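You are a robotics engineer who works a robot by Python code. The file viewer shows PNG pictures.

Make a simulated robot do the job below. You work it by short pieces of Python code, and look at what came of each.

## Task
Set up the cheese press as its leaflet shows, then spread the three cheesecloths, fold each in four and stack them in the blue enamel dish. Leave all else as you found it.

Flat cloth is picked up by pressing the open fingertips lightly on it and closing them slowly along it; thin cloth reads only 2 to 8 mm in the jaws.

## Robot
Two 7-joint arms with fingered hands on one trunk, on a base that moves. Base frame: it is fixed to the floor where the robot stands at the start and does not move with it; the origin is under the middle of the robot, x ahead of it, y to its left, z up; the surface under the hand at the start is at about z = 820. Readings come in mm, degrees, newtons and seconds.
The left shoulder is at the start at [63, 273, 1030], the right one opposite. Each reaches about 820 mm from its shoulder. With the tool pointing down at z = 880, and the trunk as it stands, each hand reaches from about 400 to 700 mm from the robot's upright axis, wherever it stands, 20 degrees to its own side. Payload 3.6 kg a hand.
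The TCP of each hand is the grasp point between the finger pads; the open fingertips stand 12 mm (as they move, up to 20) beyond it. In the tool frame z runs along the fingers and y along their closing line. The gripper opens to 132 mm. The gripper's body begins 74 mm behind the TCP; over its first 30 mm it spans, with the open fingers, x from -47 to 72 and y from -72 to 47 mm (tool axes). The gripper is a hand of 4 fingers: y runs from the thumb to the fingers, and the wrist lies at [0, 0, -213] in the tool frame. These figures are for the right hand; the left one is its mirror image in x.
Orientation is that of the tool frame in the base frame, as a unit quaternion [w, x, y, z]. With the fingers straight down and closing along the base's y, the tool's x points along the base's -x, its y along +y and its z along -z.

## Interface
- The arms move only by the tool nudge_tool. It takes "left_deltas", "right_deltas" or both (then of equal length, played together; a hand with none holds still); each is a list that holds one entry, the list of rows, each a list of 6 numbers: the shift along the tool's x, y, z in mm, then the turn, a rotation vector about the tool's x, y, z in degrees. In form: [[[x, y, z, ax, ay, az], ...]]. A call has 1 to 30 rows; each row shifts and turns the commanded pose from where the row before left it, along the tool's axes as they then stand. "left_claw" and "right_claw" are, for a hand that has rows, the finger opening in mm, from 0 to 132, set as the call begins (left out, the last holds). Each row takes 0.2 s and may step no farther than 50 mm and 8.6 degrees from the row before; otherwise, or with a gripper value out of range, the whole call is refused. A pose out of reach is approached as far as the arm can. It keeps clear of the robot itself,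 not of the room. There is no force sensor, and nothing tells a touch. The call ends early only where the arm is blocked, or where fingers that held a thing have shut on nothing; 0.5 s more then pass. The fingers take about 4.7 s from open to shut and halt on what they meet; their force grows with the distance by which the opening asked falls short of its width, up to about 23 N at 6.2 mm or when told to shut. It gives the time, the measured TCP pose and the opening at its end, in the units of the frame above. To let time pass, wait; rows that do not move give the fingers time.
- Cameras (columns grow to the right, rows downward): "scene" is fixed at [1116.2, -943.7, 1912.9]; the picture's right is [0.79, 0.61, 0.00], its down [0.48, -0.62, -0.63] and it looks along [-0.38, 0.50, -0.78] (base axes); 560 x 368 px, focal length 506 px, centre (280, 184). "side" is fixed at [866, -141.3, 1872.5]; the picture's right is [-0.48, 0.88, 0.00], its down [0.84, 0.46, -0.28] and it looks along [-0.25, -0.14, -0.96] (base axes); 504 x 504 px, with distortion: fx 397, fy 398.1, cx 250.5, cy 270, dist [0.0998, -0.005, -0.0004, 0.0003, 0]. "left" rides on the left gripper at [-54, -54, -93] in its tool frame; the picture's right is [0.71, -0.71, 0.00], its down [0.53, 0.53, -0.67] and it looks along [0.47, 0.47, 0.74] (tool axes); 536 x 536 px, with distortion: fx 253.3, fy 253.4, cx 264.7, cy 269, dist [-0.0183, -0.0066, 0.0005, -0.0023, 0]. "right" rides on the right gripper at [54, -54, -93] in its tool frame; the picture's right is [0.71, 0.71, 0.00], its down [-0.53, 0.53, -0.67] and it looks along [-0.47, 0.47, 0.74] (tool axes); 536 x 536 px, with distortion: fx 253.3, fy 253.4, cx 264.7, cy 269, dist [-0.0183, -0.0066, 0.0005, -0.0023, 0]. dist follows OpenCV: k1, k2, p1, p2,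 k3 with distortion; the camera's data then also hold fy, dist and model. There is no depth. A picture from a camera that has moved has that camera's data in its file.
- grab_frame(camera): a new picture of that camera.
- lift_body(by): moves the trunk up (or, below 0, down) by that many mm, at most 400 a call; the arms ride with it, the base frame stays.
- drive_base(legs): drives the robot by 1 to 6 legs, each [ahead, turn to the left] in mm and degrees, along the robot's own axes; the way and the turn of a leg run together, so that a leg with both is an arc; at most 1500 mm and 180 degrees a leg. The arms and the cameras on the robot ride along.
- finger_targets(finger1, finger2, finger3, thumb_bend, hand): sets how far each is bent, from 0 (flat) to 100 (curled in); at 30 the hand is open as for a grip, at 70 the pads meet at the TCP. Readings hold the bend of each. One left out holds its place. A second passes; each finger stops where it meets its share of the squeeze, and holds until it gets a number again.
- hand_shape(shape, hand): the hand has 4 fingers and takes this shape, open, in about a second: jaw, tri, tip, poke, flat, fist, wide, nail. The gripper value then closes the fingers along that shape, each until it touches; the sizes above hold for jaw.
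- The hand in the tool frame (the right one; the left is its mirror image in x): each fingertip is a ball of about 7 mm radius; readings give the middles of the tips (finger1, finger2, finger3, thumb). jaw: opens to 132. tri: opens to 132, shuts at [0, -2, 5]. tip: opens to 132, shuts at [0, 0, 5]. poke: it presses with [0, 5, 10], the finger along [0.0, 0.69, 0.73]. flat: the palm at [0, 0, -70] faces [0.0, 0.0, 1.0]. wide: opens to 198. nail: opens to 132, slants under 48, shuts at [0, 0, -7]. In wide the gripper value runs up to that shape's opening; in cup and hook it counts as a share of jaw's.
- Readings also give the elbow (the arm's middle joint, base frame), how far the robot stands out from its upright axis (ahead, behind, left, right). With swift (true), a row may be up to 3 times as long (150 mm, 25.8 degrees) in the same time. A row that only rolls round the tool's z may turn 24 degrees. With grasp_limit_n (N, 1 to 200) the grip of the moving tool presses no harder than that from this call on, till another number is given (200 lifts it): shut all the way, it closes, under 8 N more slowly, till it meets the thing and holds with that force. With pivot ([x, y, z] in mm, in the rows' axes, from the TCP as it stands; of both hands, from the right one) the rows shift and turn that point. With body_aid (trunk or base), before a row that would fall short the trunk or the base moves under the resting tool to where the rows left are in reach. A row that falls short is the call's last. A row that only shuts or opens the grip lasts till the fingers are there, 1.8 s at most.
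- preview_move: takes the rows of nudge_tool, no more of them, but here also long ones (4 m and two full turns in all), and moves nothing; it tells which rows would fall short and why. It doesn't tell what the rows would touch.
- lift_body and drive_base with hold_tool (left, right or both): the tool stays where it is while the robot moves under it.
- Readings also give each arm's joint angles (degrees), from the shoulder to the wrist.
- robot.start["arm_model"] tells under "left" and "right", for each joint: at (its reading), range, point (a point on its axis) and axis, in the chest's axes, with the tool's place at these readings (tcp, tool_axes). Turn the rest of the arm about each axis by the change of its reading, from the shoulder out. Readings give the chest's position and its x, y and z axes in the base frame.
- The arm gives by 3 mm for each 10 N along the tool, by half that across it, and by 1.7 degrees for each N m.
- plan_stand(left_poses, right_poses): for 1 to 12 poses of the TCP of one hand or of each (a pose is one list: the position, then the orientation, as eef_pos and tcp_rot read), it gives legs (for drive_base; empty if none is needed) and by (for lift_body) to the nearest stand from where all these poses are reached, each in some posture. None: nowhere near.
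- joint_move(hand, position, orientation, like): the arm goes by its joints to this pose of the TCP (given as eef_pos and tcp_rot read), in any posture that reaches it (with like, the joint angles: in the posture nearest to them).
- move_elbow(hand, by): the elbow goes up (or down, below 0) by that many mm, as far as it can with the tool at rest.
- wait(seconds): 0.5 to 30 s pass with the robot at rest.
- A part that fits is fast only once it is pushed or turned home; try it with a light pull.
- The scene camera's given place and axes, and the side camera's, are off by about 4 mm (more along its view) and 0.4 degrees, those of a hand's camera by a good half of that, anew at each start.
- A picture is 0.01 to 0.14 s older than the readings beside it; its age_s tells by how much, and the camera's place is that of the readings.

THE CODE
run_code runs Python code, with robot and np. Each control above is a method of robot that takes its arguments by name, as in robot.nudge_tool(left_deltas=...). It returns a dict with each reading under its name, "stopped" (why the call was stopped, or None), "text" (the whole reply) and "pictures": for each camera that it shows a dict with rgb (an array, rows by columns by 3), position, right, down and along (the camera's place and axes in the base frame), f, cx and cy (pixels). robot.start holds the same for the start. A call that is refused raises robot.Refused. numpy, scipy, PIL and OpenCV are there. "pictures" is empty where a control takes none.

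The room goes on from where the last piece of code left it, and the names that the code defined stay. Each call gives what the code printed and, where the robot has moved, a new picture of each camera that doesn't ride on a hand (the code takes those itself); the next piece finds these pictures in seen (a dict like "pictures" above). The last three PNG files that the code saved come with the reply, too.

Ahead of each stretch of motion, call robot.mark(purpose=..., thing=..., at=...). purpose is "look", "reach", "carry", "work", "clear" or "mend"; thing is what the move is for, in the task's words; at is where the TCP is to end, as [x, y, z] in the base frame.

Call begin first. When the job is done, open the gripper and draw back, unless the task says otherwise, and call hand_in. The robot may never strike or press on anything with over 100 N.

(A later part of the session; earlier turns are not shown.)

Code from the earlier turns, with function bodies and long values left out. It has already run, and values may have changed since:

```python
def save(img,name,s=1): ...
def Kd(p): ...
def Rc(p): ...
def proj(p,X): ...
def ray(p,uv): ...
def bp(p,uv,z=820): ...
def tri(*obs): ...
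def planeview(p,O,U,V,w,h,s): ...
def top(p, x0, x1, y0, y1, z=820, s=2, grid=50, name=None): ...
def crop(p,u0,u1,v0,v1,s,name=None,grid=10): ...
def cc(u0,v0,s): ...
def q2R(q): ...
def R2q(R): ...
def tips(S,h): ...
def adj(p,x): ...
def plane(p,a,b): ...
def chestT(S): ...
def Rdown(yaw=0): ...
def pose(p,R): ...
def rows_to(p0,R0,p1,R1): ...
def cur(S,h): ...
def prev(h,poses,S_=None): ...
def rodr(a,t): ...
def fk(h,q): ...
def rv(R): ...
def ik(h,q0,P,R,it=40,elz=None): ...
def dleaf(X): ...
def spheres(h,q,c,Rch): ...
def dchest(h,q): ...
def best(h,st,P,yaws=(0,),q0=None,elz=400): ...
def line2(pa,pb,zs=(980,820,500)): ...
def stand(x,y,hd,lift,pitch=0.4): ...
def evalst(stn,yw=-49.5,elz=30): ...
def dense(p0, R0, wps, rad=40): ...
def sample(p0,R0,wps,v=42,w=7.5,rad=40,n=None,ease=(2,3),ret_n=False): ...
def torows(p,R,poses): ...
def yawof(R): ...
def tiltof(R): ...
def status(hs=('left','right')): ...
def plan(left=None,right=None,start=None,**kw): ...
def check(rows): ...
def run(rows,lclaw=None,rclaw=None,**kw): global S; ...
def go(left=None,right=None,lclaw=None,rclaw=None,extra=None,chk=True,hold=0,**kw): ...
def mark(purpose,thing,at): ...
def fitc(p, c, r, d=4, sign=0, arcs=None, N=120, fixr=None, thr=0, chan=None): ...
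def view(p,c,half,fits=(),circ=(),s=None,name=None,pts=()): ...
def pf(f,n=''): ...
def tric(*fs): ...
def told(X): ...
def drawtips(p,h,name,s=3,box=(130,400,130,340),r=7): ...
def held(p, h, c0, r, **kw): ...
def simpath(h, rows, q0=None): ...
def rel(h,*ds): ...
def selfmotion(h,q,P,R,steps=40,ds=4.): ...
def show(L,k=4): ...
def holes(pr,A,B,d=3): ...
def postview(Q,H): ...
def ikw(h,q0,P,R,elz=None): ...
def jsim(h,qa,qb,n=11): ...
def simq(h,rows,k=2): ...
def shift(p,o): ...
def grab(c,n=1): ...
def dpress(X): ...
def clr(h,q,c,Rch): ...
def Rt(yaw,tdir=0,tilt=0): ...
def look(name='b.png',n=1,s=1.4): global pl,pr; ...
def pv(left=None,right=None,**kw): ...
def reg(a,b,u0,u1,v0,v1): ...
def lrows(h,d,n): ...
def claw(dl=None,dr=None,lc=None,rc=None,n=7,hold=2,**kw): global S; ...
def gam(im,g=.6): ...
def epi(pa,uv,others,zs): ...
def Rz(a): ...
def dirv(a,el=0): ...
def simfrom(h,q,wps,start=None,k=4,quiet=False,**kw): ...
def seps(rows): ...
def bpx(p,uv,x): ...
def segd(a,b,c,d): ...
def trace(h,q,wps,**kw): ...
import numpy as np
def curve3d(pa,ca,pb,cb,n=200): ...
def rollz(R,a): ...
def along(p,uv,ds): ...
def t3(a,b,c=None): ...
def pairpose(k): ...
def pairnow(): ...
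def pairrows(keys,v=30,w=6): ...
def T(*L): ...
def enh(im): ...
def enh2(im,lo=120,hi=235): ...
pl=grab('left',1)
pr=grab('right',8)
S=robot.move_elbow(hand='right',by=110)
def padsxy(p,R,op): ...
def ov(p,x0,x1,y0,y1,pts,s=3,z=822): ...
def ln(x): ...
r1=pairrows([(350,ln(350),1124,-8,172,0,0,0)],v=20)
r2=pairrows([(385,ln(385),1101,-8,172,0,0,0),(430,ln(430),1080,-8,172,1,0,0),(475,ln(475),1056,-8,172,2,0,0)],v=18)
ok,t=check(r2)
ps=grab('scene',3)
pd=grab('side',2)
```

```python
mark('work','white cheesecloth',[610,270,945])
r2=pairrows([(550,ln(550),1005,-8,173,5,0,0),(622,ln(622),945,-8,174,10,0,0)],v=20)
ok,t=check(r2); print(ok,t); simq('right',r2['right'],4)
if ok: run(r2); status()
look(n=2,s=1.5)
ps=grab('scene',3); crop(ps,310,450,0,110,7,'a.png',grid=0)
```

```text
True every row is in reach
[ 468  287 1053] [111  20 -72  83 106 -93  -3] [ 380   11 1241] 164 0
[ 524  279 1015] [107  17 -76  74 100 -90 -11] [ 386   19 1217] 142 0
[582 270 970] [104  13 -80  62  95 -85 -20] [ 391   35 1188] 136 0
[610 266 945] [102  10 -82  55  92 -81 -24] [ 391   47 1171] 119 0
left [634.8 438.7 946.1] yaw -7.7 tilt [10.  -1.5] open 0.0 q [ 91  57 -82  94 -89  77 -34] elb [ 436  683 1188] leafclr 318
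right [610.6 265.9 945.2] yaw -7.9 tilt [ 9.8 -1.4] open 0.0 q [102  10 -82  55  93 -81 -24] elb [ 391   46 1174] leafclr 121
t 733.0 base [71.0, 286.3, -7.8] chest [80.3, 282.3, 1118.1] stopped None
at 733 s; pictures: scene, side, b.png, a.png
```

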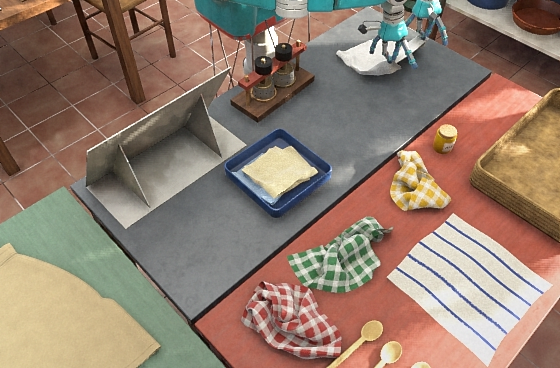

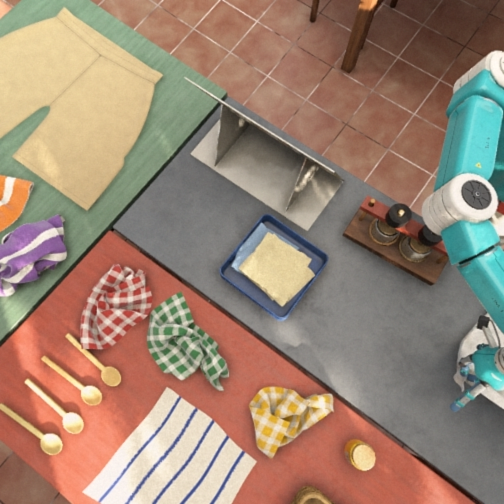

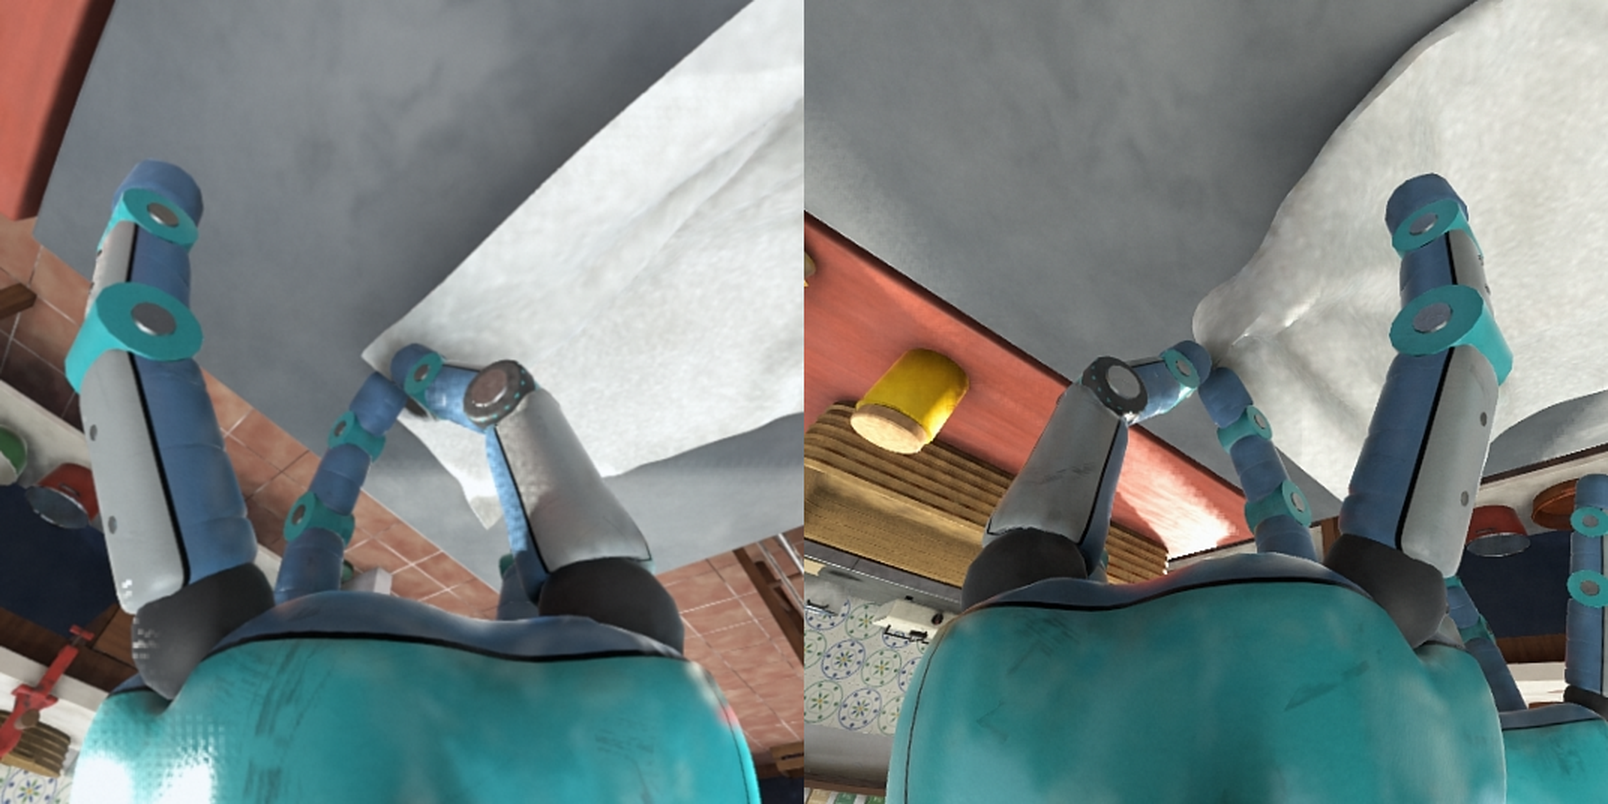

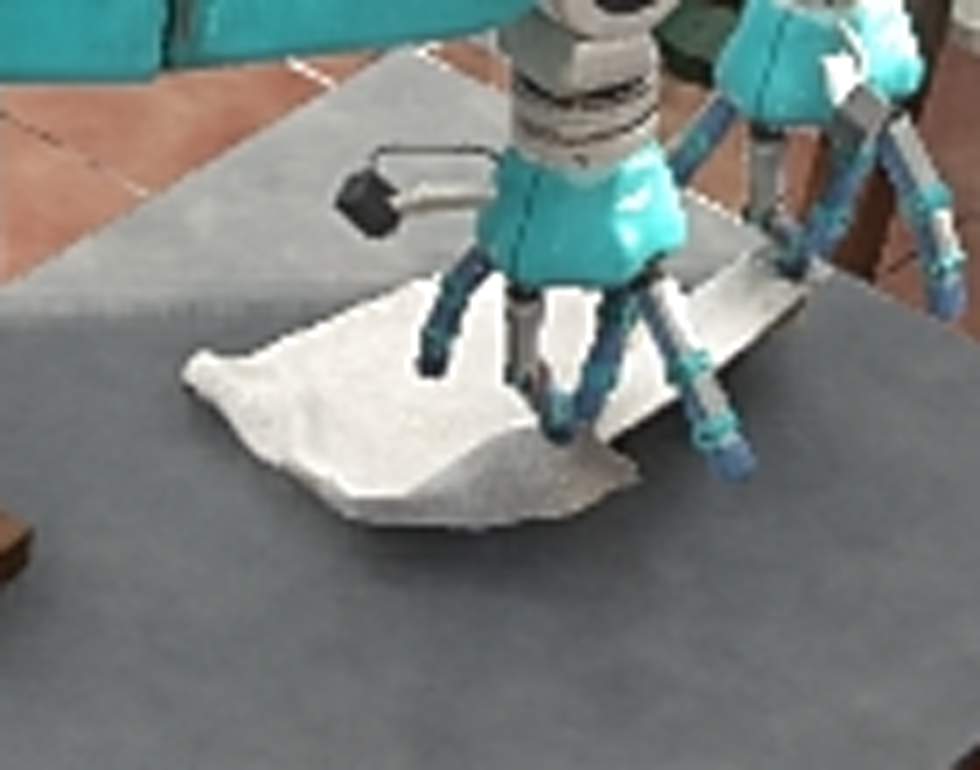

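```python
pd=grab('side',3); crop(pd,434,504,310,430,8,'c.png',grid=10)
crop(ps,370,450,15,85,11,'a.png',grid=10)
for z in (860,880,900,920): print(z,np.round(bp(ps,(401,67.1),z)),np.round(bp(ps,(378,75),z)),np.round(bp(ps,(361,74),z-40)))
print(np.round(bp(pl,(325,352),824)))
crop(pl,220,400,210,370,5,'b.png',grid=20)
```

```text
860 [618. 355. 860.] [580. 273. 860.] [512. 289. 820.]
880 [628. 330. 880.] [590. 250. 880.] [523. 266. 840.]
900 [637. 305. 900.] [601. 227. 900.] [534. 244. 860.]
920 [647. 281. 920.] [611. 204. 920.] [546. 221. 880.]
[447. 573. 824.]
at 733 s; pictures: c.png, a.png, b.png
```

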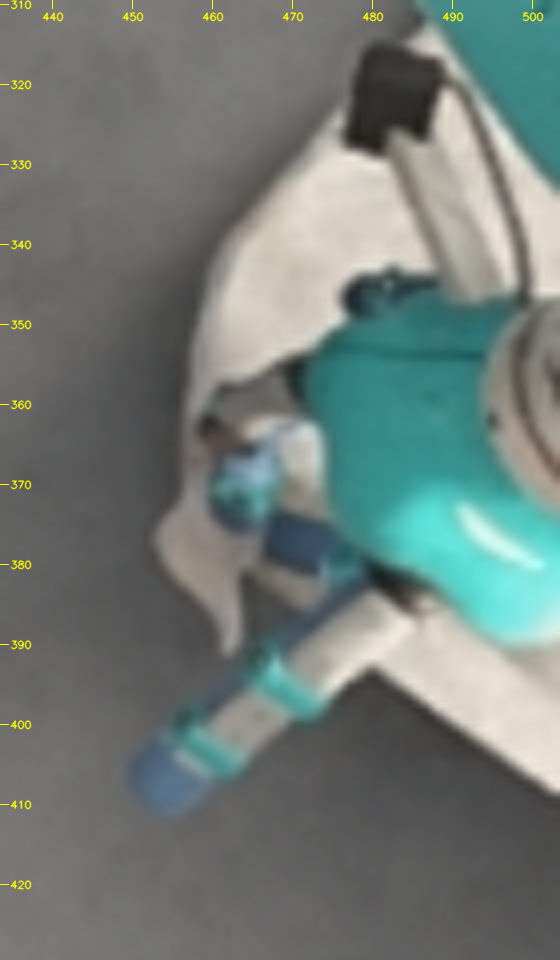

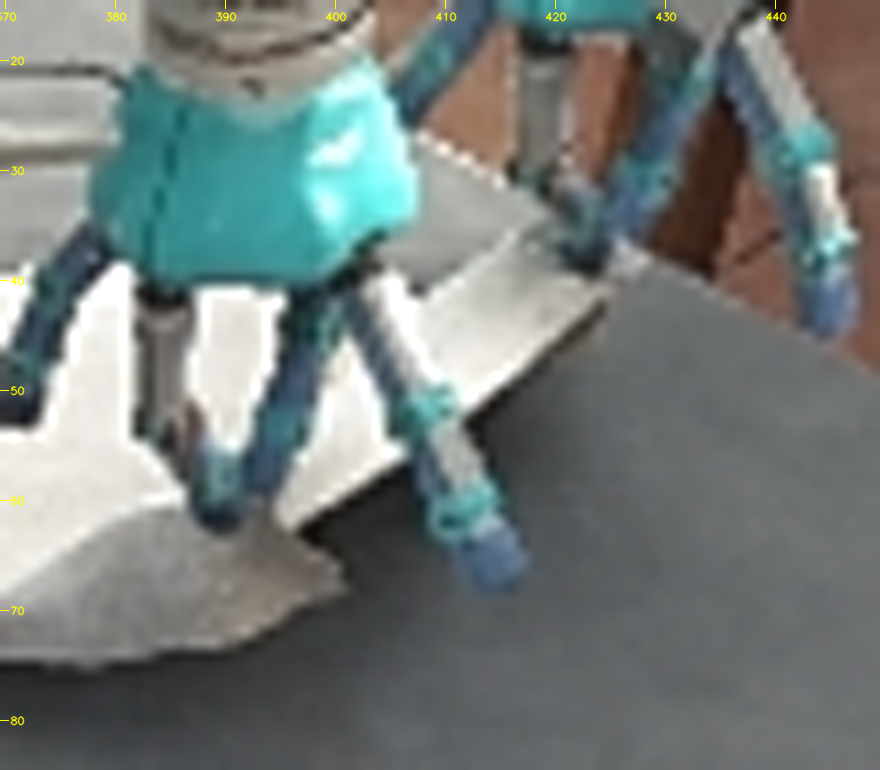

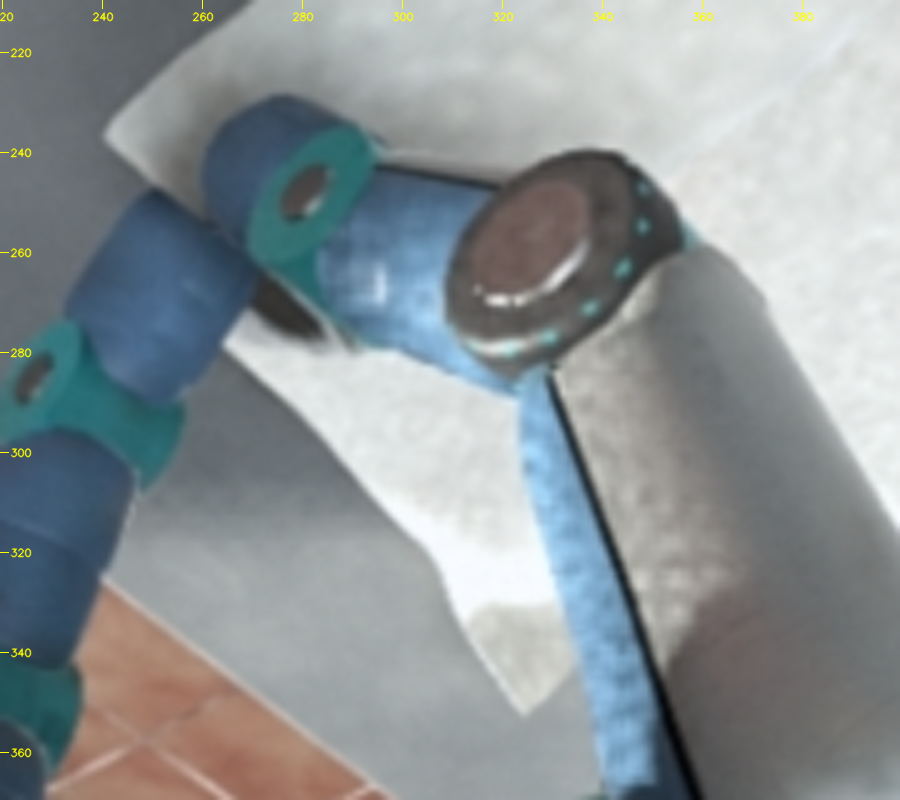

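```python
T((ps,(401,67.3)),(pd,(462.5,391.5)))
T((ps,(391,73)),(pd,(453,377)))
T((ps,(378,75)),(pd,(456,362)))
for uv in [(325,352),(305,320),(285,297),(264,278)]:
    print(uv,[tuple(np.round(bp(pl,uv,z)).astype(int)) for z in (824,850,880,900)])
print(np.round(bp(ps,(336.5,53.5),824)))
for P in [(600,480,880),(620,470,880),(580,490,860)]: print(P,np.round(proj(ps,P)),np.round(proj(pl,P)),np.round(proj(pr,P)))
```

```text
[647. 281. 919.] [[-0.0, 0.0], [-0.0, 0.1]]
[625. 262. 899.] [[-0.7, -0.2], [-0.1, 1.0]]
[579. 271. 862.] [[-0.6, -0.2], [-0.1, 1.0]]
(325, 352) [(np.int64(447), np.int64(573), np.int64(824)), (np.int64(472), np.int64(550), np.int64(850)), (np.int64(502), np.int64(524), np.int64(880)), (np.int64(521), np.int64(507), np.int64(900))]
(305, 320) [(np.int64(507), np.int64(547), np.int64(824)), (np.int64(526), np.int64(528), np.int64(850)), (np.int64(547), np.int64(505), np.int64(880)), (np.int64(561), np.int64(490), np.int64(900))]
(285, 297) [(np.int64(549), np.int64(536), np.int64(824)), (np.int64(563), np.int64(518), np.int64(850)), (np.int64(578), np.int64(497), np.int64(880)), (np.int64(588), np.int64(483), np.int64(900))]
(264, 278) [(np.int64(584), np.int64(531), np.int64(824)), (np.int64(593), np.int64(513), np.int64(850)), (np.int64(604), np.int64(493), np.int64(880)), (np.int64(611), np.int64(480), np.int64(900))]
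[388. 325. 824.]
(600, 480, 880) [416.  42.] [278. 271.] [454. 309.]
(620, 470, 880) [420.  45.] [266. 249.] [429. 313.]
(580, 490, 860) [411.  43.] [289. 277.] [473. 289.]
at 733 s; pictures: none, as the robot has not moved
```

```python
c,Rch=chestT(S); print('shoulder',np.round(c+Rch@fk('right',np.array(S['right_joint angles']))[2][1]))
print(tips(S,'right').round(),tips(S,'left').round())
for wp in [[((410,357,900),Rdown(-13)),((410,357,832),Rdown(-13))],[((420,330,900),Rdown(-13)),((420,330,832),Rdown(-13))]]:
    r=pv(right=wp,v=40); simq('right',r['right'],3)
for wp in [[((655,290,850),Rt(-8,20,16))],[((650,280,845),Rt(-8,25,12))],[((650,240,840),Rt(-12,25,10))]]:
    r=pv(right=wp,v=40); simq('right',r['right'],3)
```

```text
shoulder [  83.    4. 1141.]
[[538. 276. 928.]
 [613. 274. 939.]
 [694. 254. 960.]
 [610. 260. 939.]] [[709. 429. 955.]
 [637. 446. 941.]
 [553. 450. 930.]
 [636. 434. 940.]]
10 every row is in reach
[598 272 942] [102  10 -82  58  93 -81 -22] [ 392   45 1173] 121 0
[509 312 922] [101  10 -82  74  94 -82  -3] [ 392   45 1170] 98 0
[417 354 891] [100   5 -82  84  95 -80  13] [ 389   70 1153] 101 0
[410 357 832] [ 95   2 -88  82  90 -75  14] [ 387   78 1120] 66 0
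9 every row is in reach
[597 271 942] [102  11 -82  59  93 -81 -21] [ 392   43 1173] 121 0
[498 304 918] [100  12 -82  79  94 -81  -1] [ 393   34 1169] 86 0
[420 330 864] [ 97   8 -85  88  92 -77  13] [ 393   49 1140] 86 0
[420 330 832] [ 94   6 -88  86  89 -75  13] [ 392   52 1121] 61 0
5 every row is in reach
[617 269 932] [101   9 -83  53  92 -79 -25] [ 392   50 1164] 112 0
[651 288 859] [ 93   1 -84  40  88 -67 -32] [ 386   78 1112] 59 0
[655 290 850] [ 92   0 -84  37  88 -65 -33] [ 384   84 1104] 52 0
5 every row is in reach
[616 268 932] [100   9 -83  53  92 -79 -26] [ 392   50 1163] 111 0
[646 279 855] [ 93   0 -83  36  90 -70 -36] [ 385   81 1108] 55 0
[650 280 845] [ 92  -2 -83  32  91 -69 -38] [ 382   90 1101] 48 0
6 every row is in reach
[615 263 935] [101  10 -82  54  92 -80 -25] [ 392   46 1166] 113 0
[641 246 863] [ 93   7 -84  45  91 -72 -31] [ 393   46 1117] 66 0
[650 240 840] [ 90   5 -84  39  91 -70 -34] [ 390   51 1101] 49 0
at 733 s; pictures: scene, side
```

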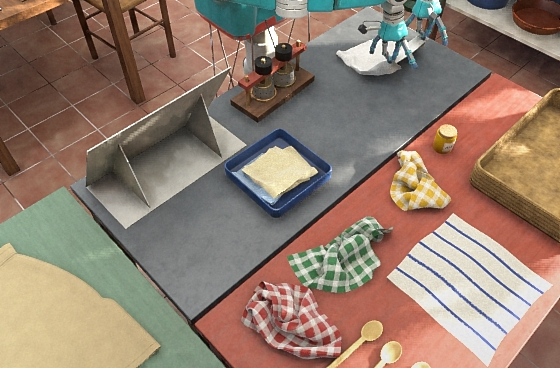

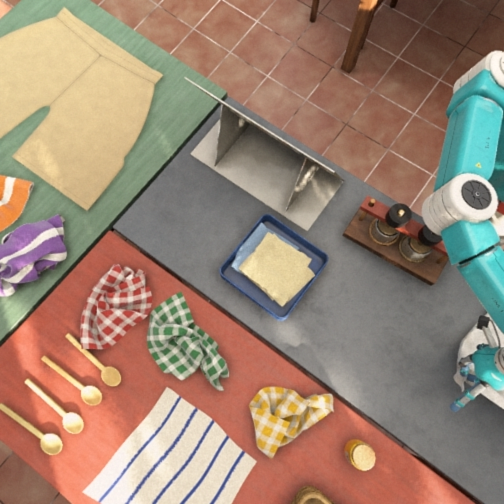

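```python
mark('work','white cheesecloth',[657,294,850])
r=pv(left=[((676,441,895),Rt(-12,-12,8)),((700,443,840),Rt(-14,-14,5))],right=[((643,272,895),Rt(-11,5,14)),((657,295,851),Rt(-14,15,17))],v=13)
print(seps(r)); simq('right',r['right'],3)
```

```text
12 every row is in reach
[174. 174. 173. 173. 172. 170. 167. 164. 160. 157. 155. 154.]
[613 266 942] [101  10 -82  54  92 -81 -25] [ 392   48 1170] 118 0
[630 270 915] [ 99   8 -84  50  90 -76 -25] [ 392   55 1152] 100 0
[645 277 886] [ 96   4 -85  45  88 -71 -25] [ 390   67 1132] 80 0
[654 291 859] [ 94   0 -85  38  87 -66 -26] [ 384   86 1111] 59 0
[657 295 851] [ 93  -2 -85  35  87 -65 -26] [ 381   92 1105] 52 0
at 733 s; pictures: scene, side
```

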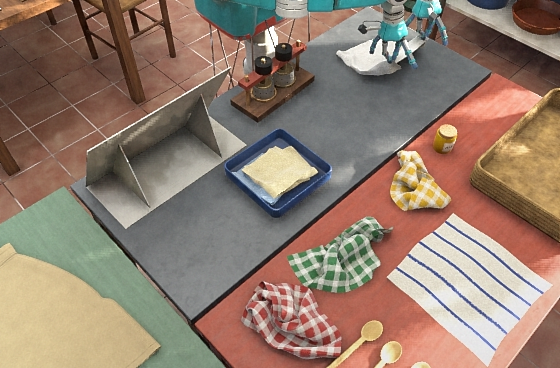

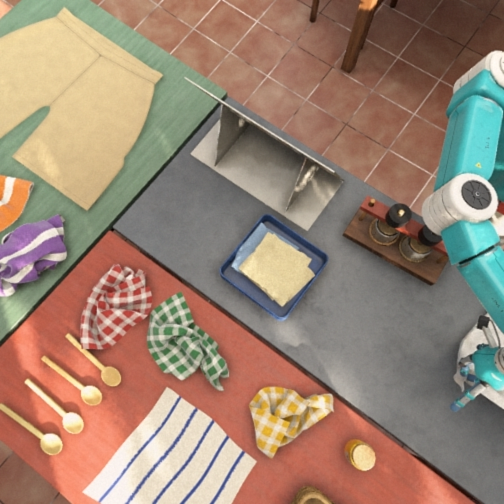

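```python
run(r); status(); look(n=2,s=1.5)
ps=grab('scene',3); crop(ps,320,460,0,110,7,'a.png',grid=0)
pd=grab('side',3); crop(pd,434,504,310,440,7,'c.png',grid=10)
```

```text
left [701.4 443.7 839.6] yaw -14.3 tilt [ 5.6 -1.2] open 0.0 q [ 82  42 -84  64 -88  72 -58] elb [ 460  626 1118] leafclr 358
right [658.7 293.1 850.3] yaw -15.2 tilt [16.8  4.2] open 0.0 q [ 92  -2 -84  36  84 -66 -26] elb [ 382   90 1104] leafclr 51
t 736.0 base [71.0, 286.3, -7.8] chest [80.3, 282.1, 1118.1] stopped None
at 736 s; pictures: scene, side, b.png, a.png, c.png
```

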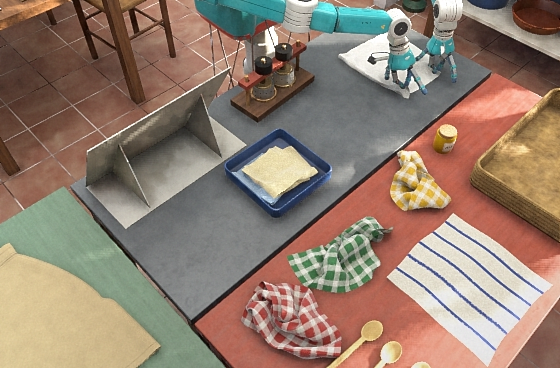

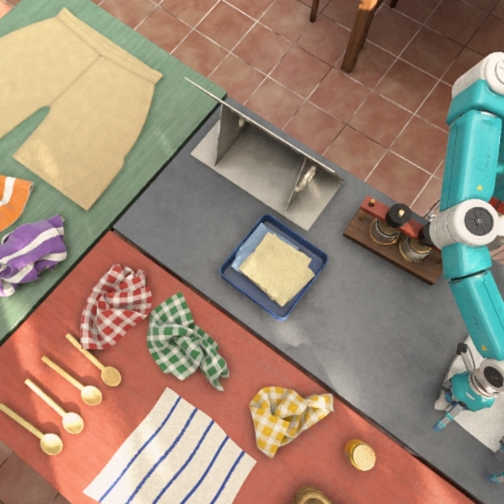

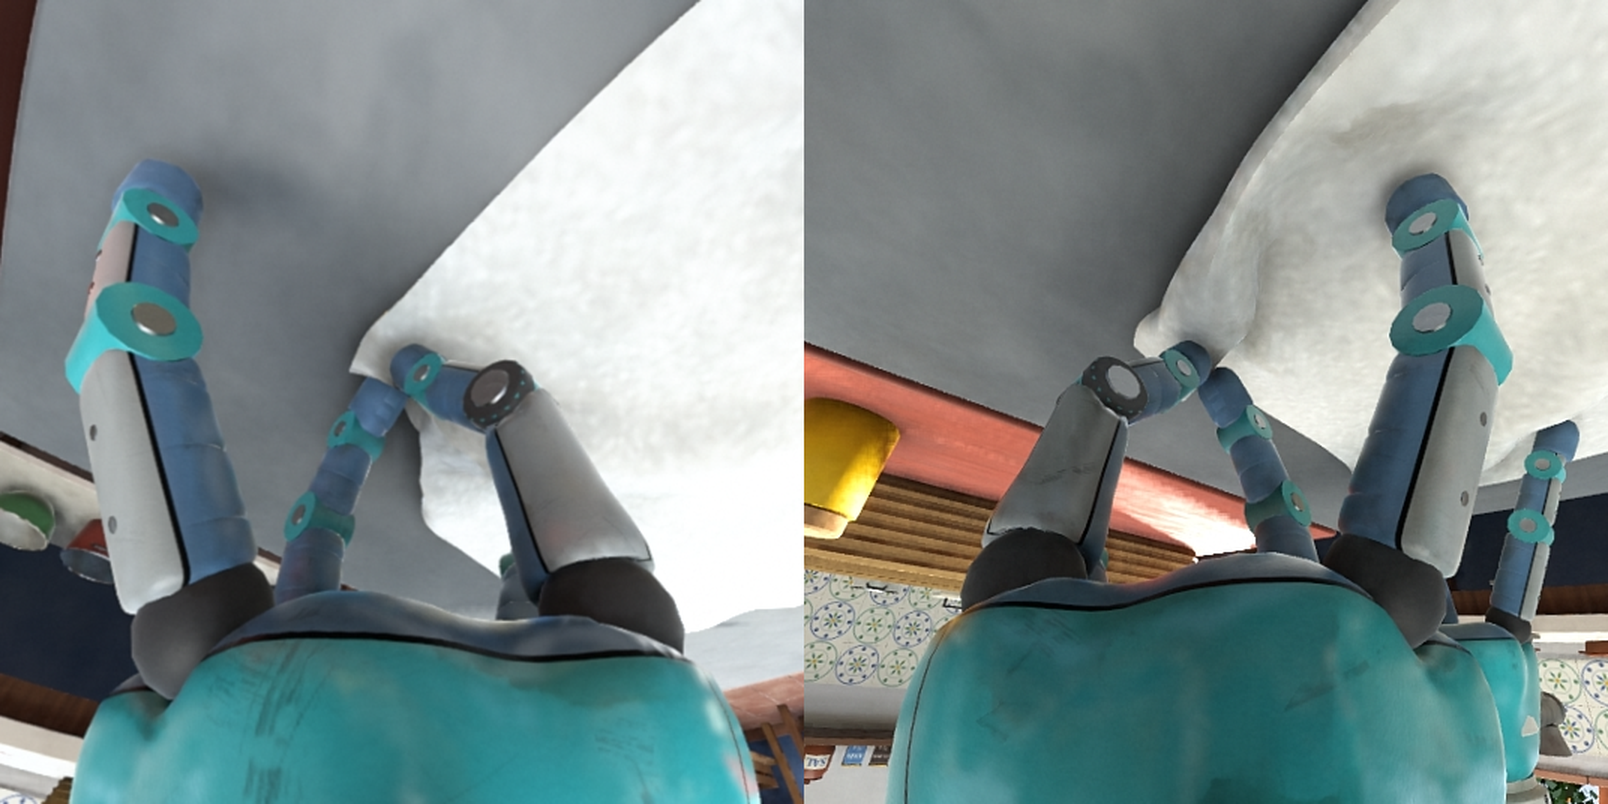

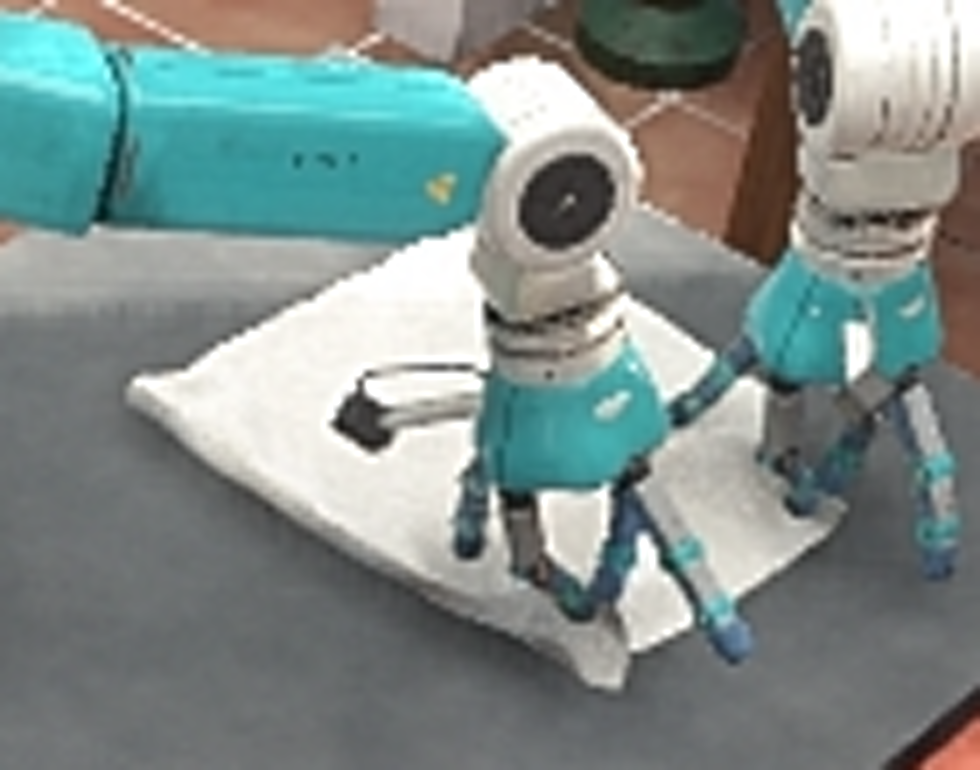

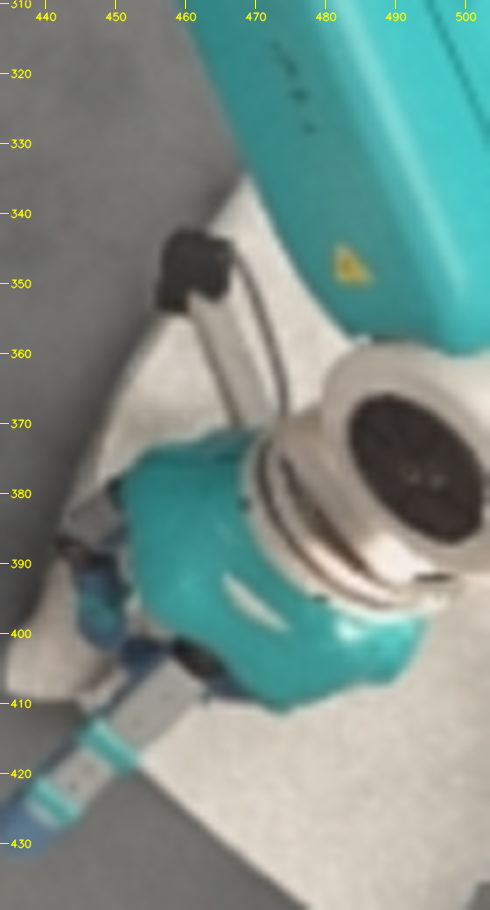

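```python
mark('clear','white cheesecloth',[650,285,855])
claw([4,15,-3],[-4,-12,3],lc=36,rc=36,n=6,hold=2)
mark('reach','white cheesecloth',[500,335,925])
r=pv(left=[((695,462,900),Rdown(-14)),((540,515,925),Rdown(-13))],right=[((635,285,915),Rt(-14,15,12)),((500,335,925),Rdown(-13))],v=30)
print(seps(r)); simq('right',r['right'],3)
look(n=1)
```

```text
left [705.4 458.8 836.3] yaw -14.2 tilt [ 5.1 -1.2] open 37.1 q [ 81  44 -84  63 -88  72 -61] elb [ 459  632 1116] leafclr 373
right [654.4 280.9 853.2] yaw -15.1 tilt [16.8  4.3] open 37.6 q [ 93   3 -86  44  86 -65 -22] elb [ 388   67 1112] leafclr 60
t 737.6 base [71.0, 286.3, -7.8] chest [80.4, 282.1, 1117.7] stopped None
10 every row is in reach
[185. 186. 186. 186. 186. 185. 185. 185. 184. 184.]
[651 282 863] [ 94   3 -86  44  87 -66 -23] [ 389   68 1117] 64 0
[612 294 915] [ 99   6 -82  51  92 -76 -19] [ 390   63 1151] 99 0
[540 320 922] [101   7 -81  62  96 -82  -9] [ 390   63 1161] 109 0
[500 335 925] [102   6 -80  67  98 -84  -4] [ 388   69 1164] 112 0
at 738 s; pictures: scene, side, b.png
```

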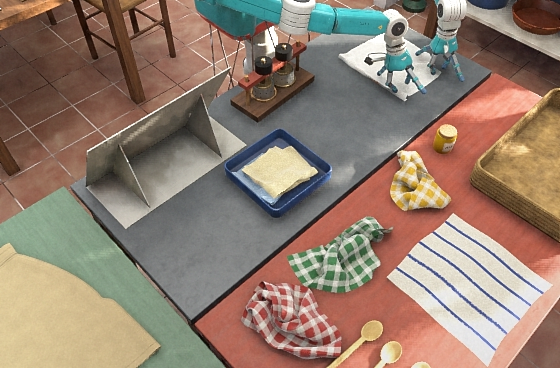

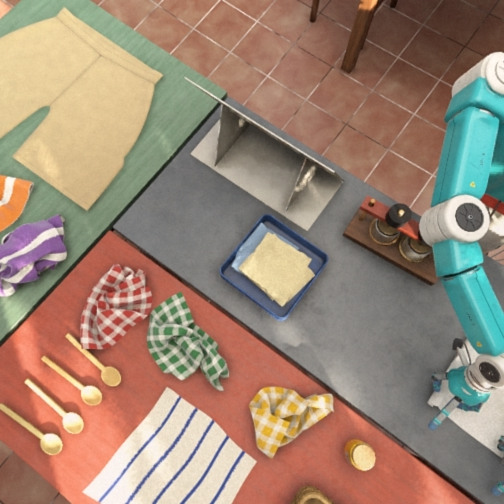

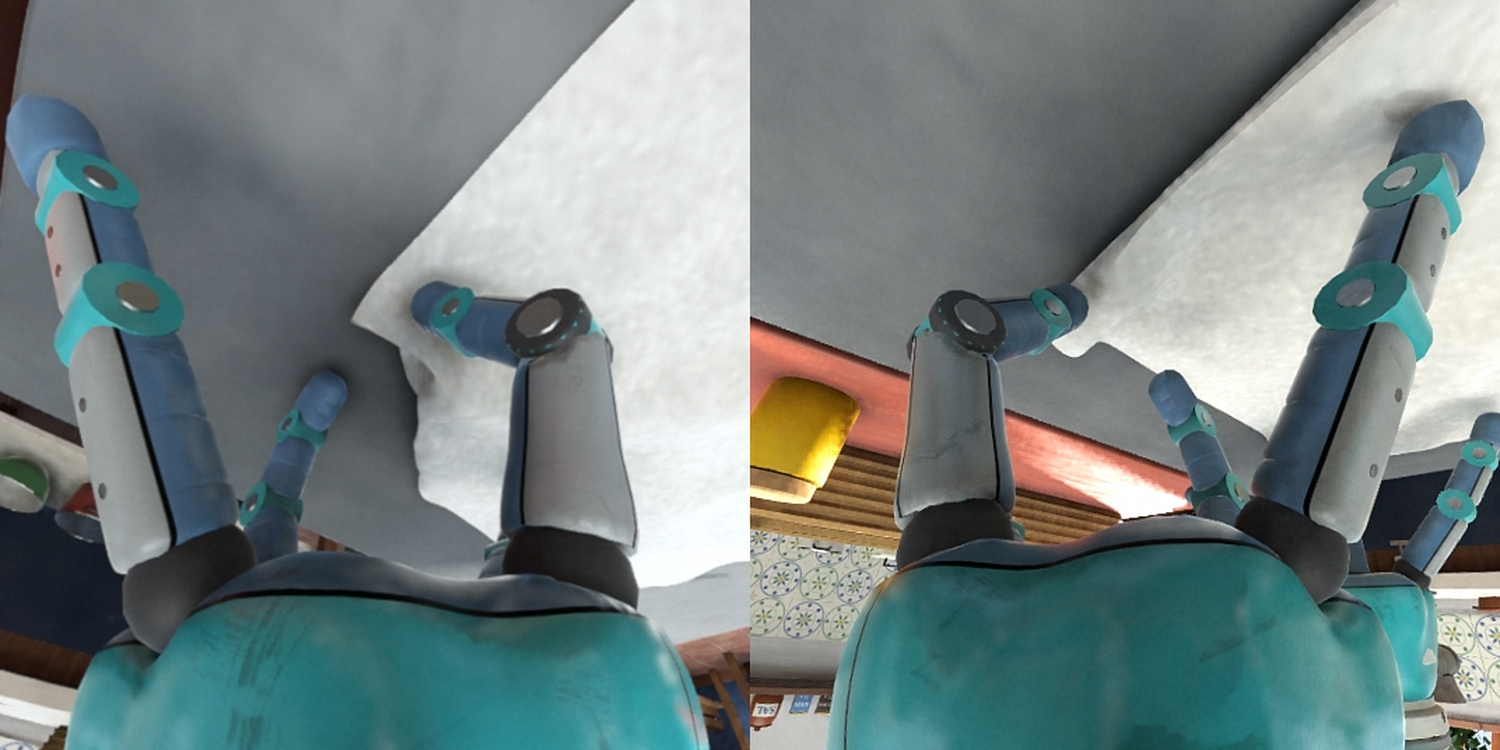

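```python
mark('reach','white cheesecloth',[425,345,920])
r=pv(left=[((695,462,905),Rdown(-14)),((480,535,920),Rdown(-13))],right=[((637,284,915),Rt(-14,15,12)),((425,345,920),Rdown(-13))],v=30)
print(seps(r)); simq('right',r['right'],3)
run(r); status(); look(n=3)
ps=grab('scene',4); pd=grab('side',3)
a=top(ps,330,780,200,650,z=822,s=1.8,grid=50); b=top(pr,330,780,200,650,z=822,s=1.8,grid=50)
save(np.hstack([a,b]),'a.png')
```

```text
12 every row is in reach
[185. 186. 187. 188. 190. 191. 193. 194. 195. 197. 197. 198.]
[651 281 864] [ 94   3 -85  44  87 -66 -23] [ 389   68 1117] 65 0
[605 293 916] [ 99   7 -82  54  92 -76 -17] [ 392   56 1153] 101 0
[524 317 918] [100  10 -82  71  94 -79  -3] [ 392   46 1164] 106 0
[447 339 919] [102   8 -81  82  96 -81   9] [ 391   55 1170] 107 0
[425 345 920] [102   8 -80  85  97 -82  12] [ 390   60 1171] 114 0
left [480.2 535.3 919.9] yaw -12.9 tilt [ 0.2 -0.3] open 37.1 q [ 86  82 -84 126 -84  76 -34] elb [ 352  788 1199] leafclr 310
right [425.1 346.1 919.7] yaw -13.1 tilt [ 0.1 -0.2] open 37.6 q [102   7 -80  84  97 -82  12] elb [ 389   62 1170] leafclr 116
t 740.4 base [71.0, 286.3, -7.8] chest [80.0, 282.3, 1117.4] stopped None
at 740 s; pictures: scene, side, b.png, a.png
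```

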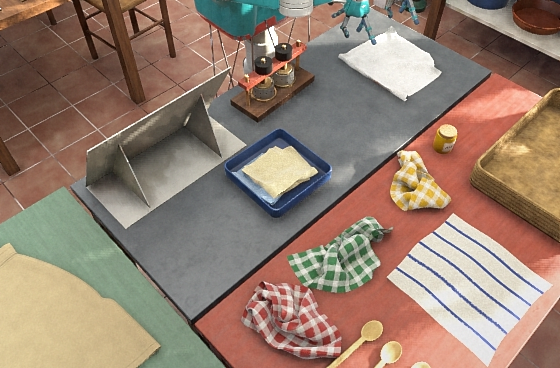

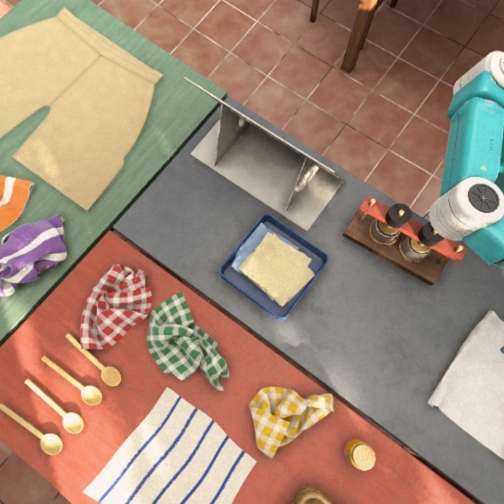

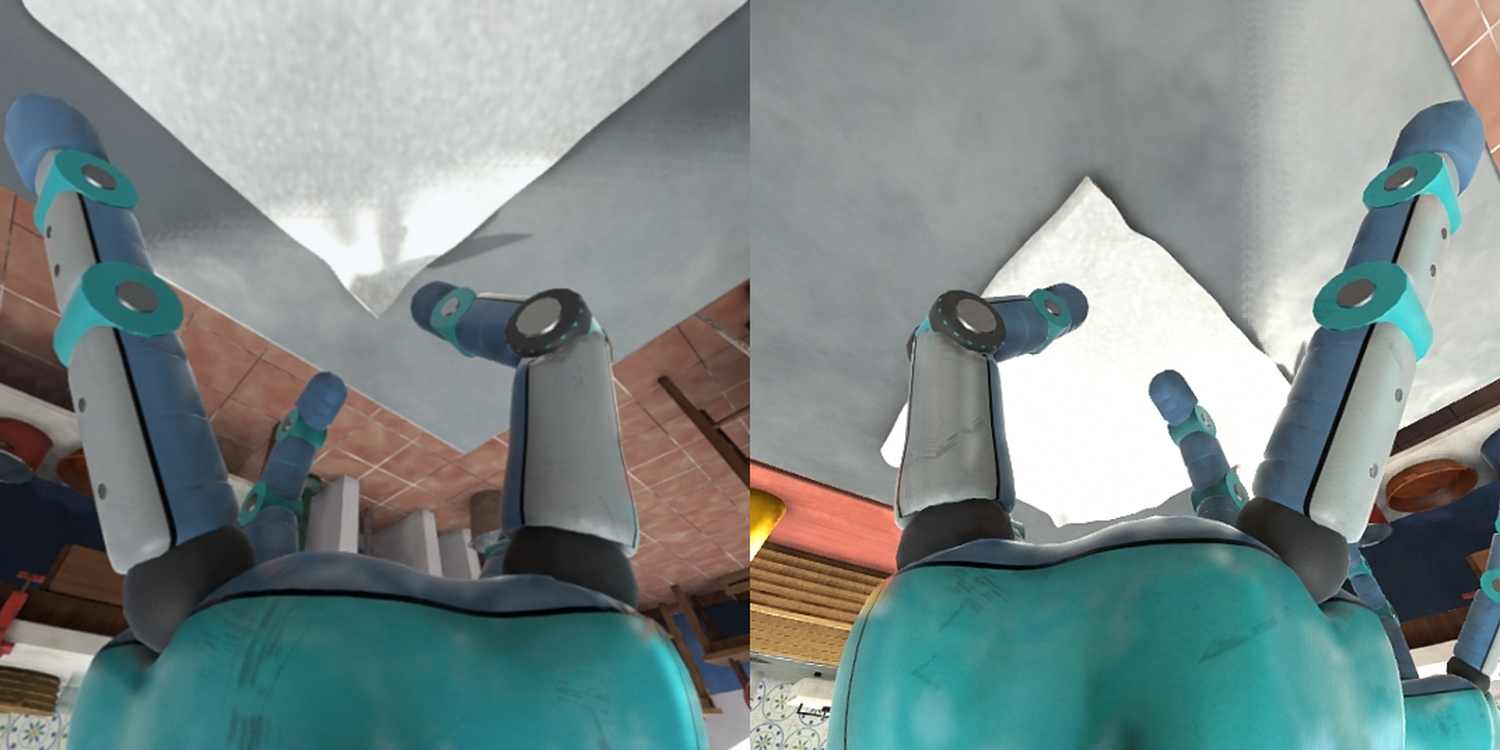

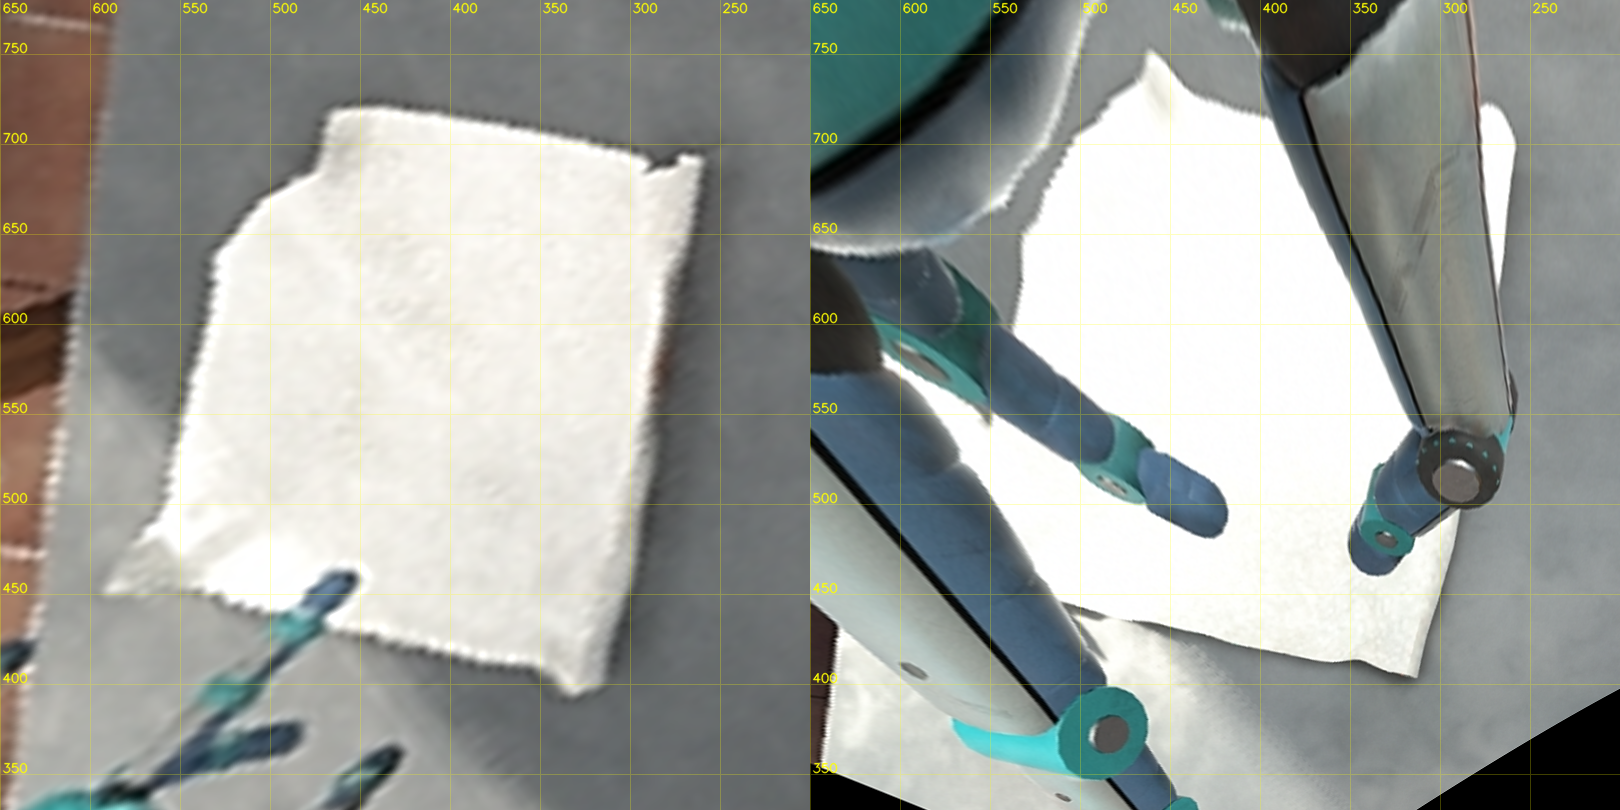

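```python
crop(pl,170,400,100,260,4,'c.png',grid=20)
crop(ps,330,450,20,105,8,'b.png',grid=10)
a=ov(pl,400,560,460,620,[],s=4); b=ov(pr,360,520,280,440,[],s=4)
save(np.hstack([a,b]),'a.png')
```

```text
at 740 s; pictures: c.png, b.png, a.png
```

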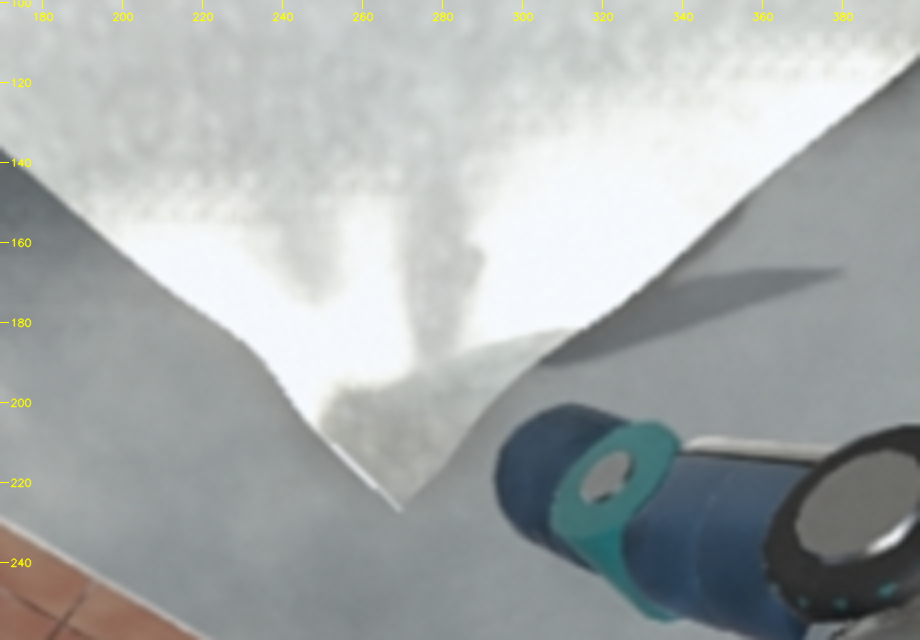

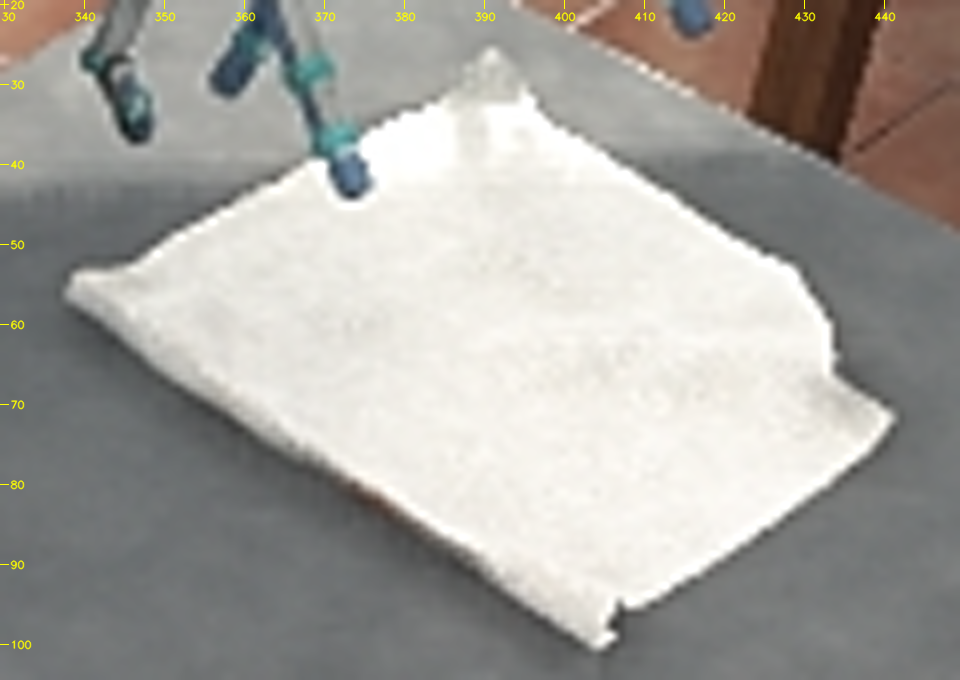

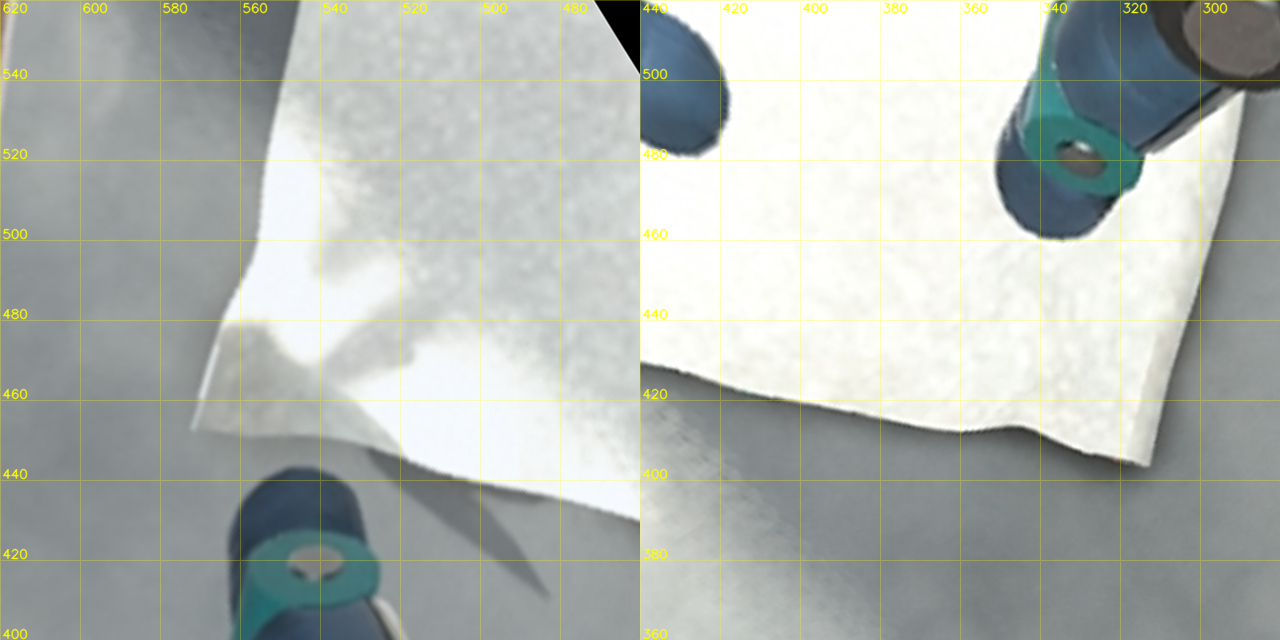

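```python
T((pl,(269.5,227.5)),(ps,(391,25.6)))
T((pl,(249,206)),(ps,(396.3,32)))
T((pr,(241,126)),(ps,(337.6,56.3)))
crop(pd,420,504,300,470,6,'a.png',grid=10)
crop(pr,150,330,110,260,5,'b.png',grid=10)
```

```text
[462. 562. 843.] [[-2.4, -0.9], [-0.5, -0.2]]
[483. 565. 823.] [[-5.6, -1.0], [-1.2, -0.2]]
[402. 313. 826.] [[-0.2, -1.3], [0.3, -0.0]]
at 740 s; pictures: a.png, b.png
```

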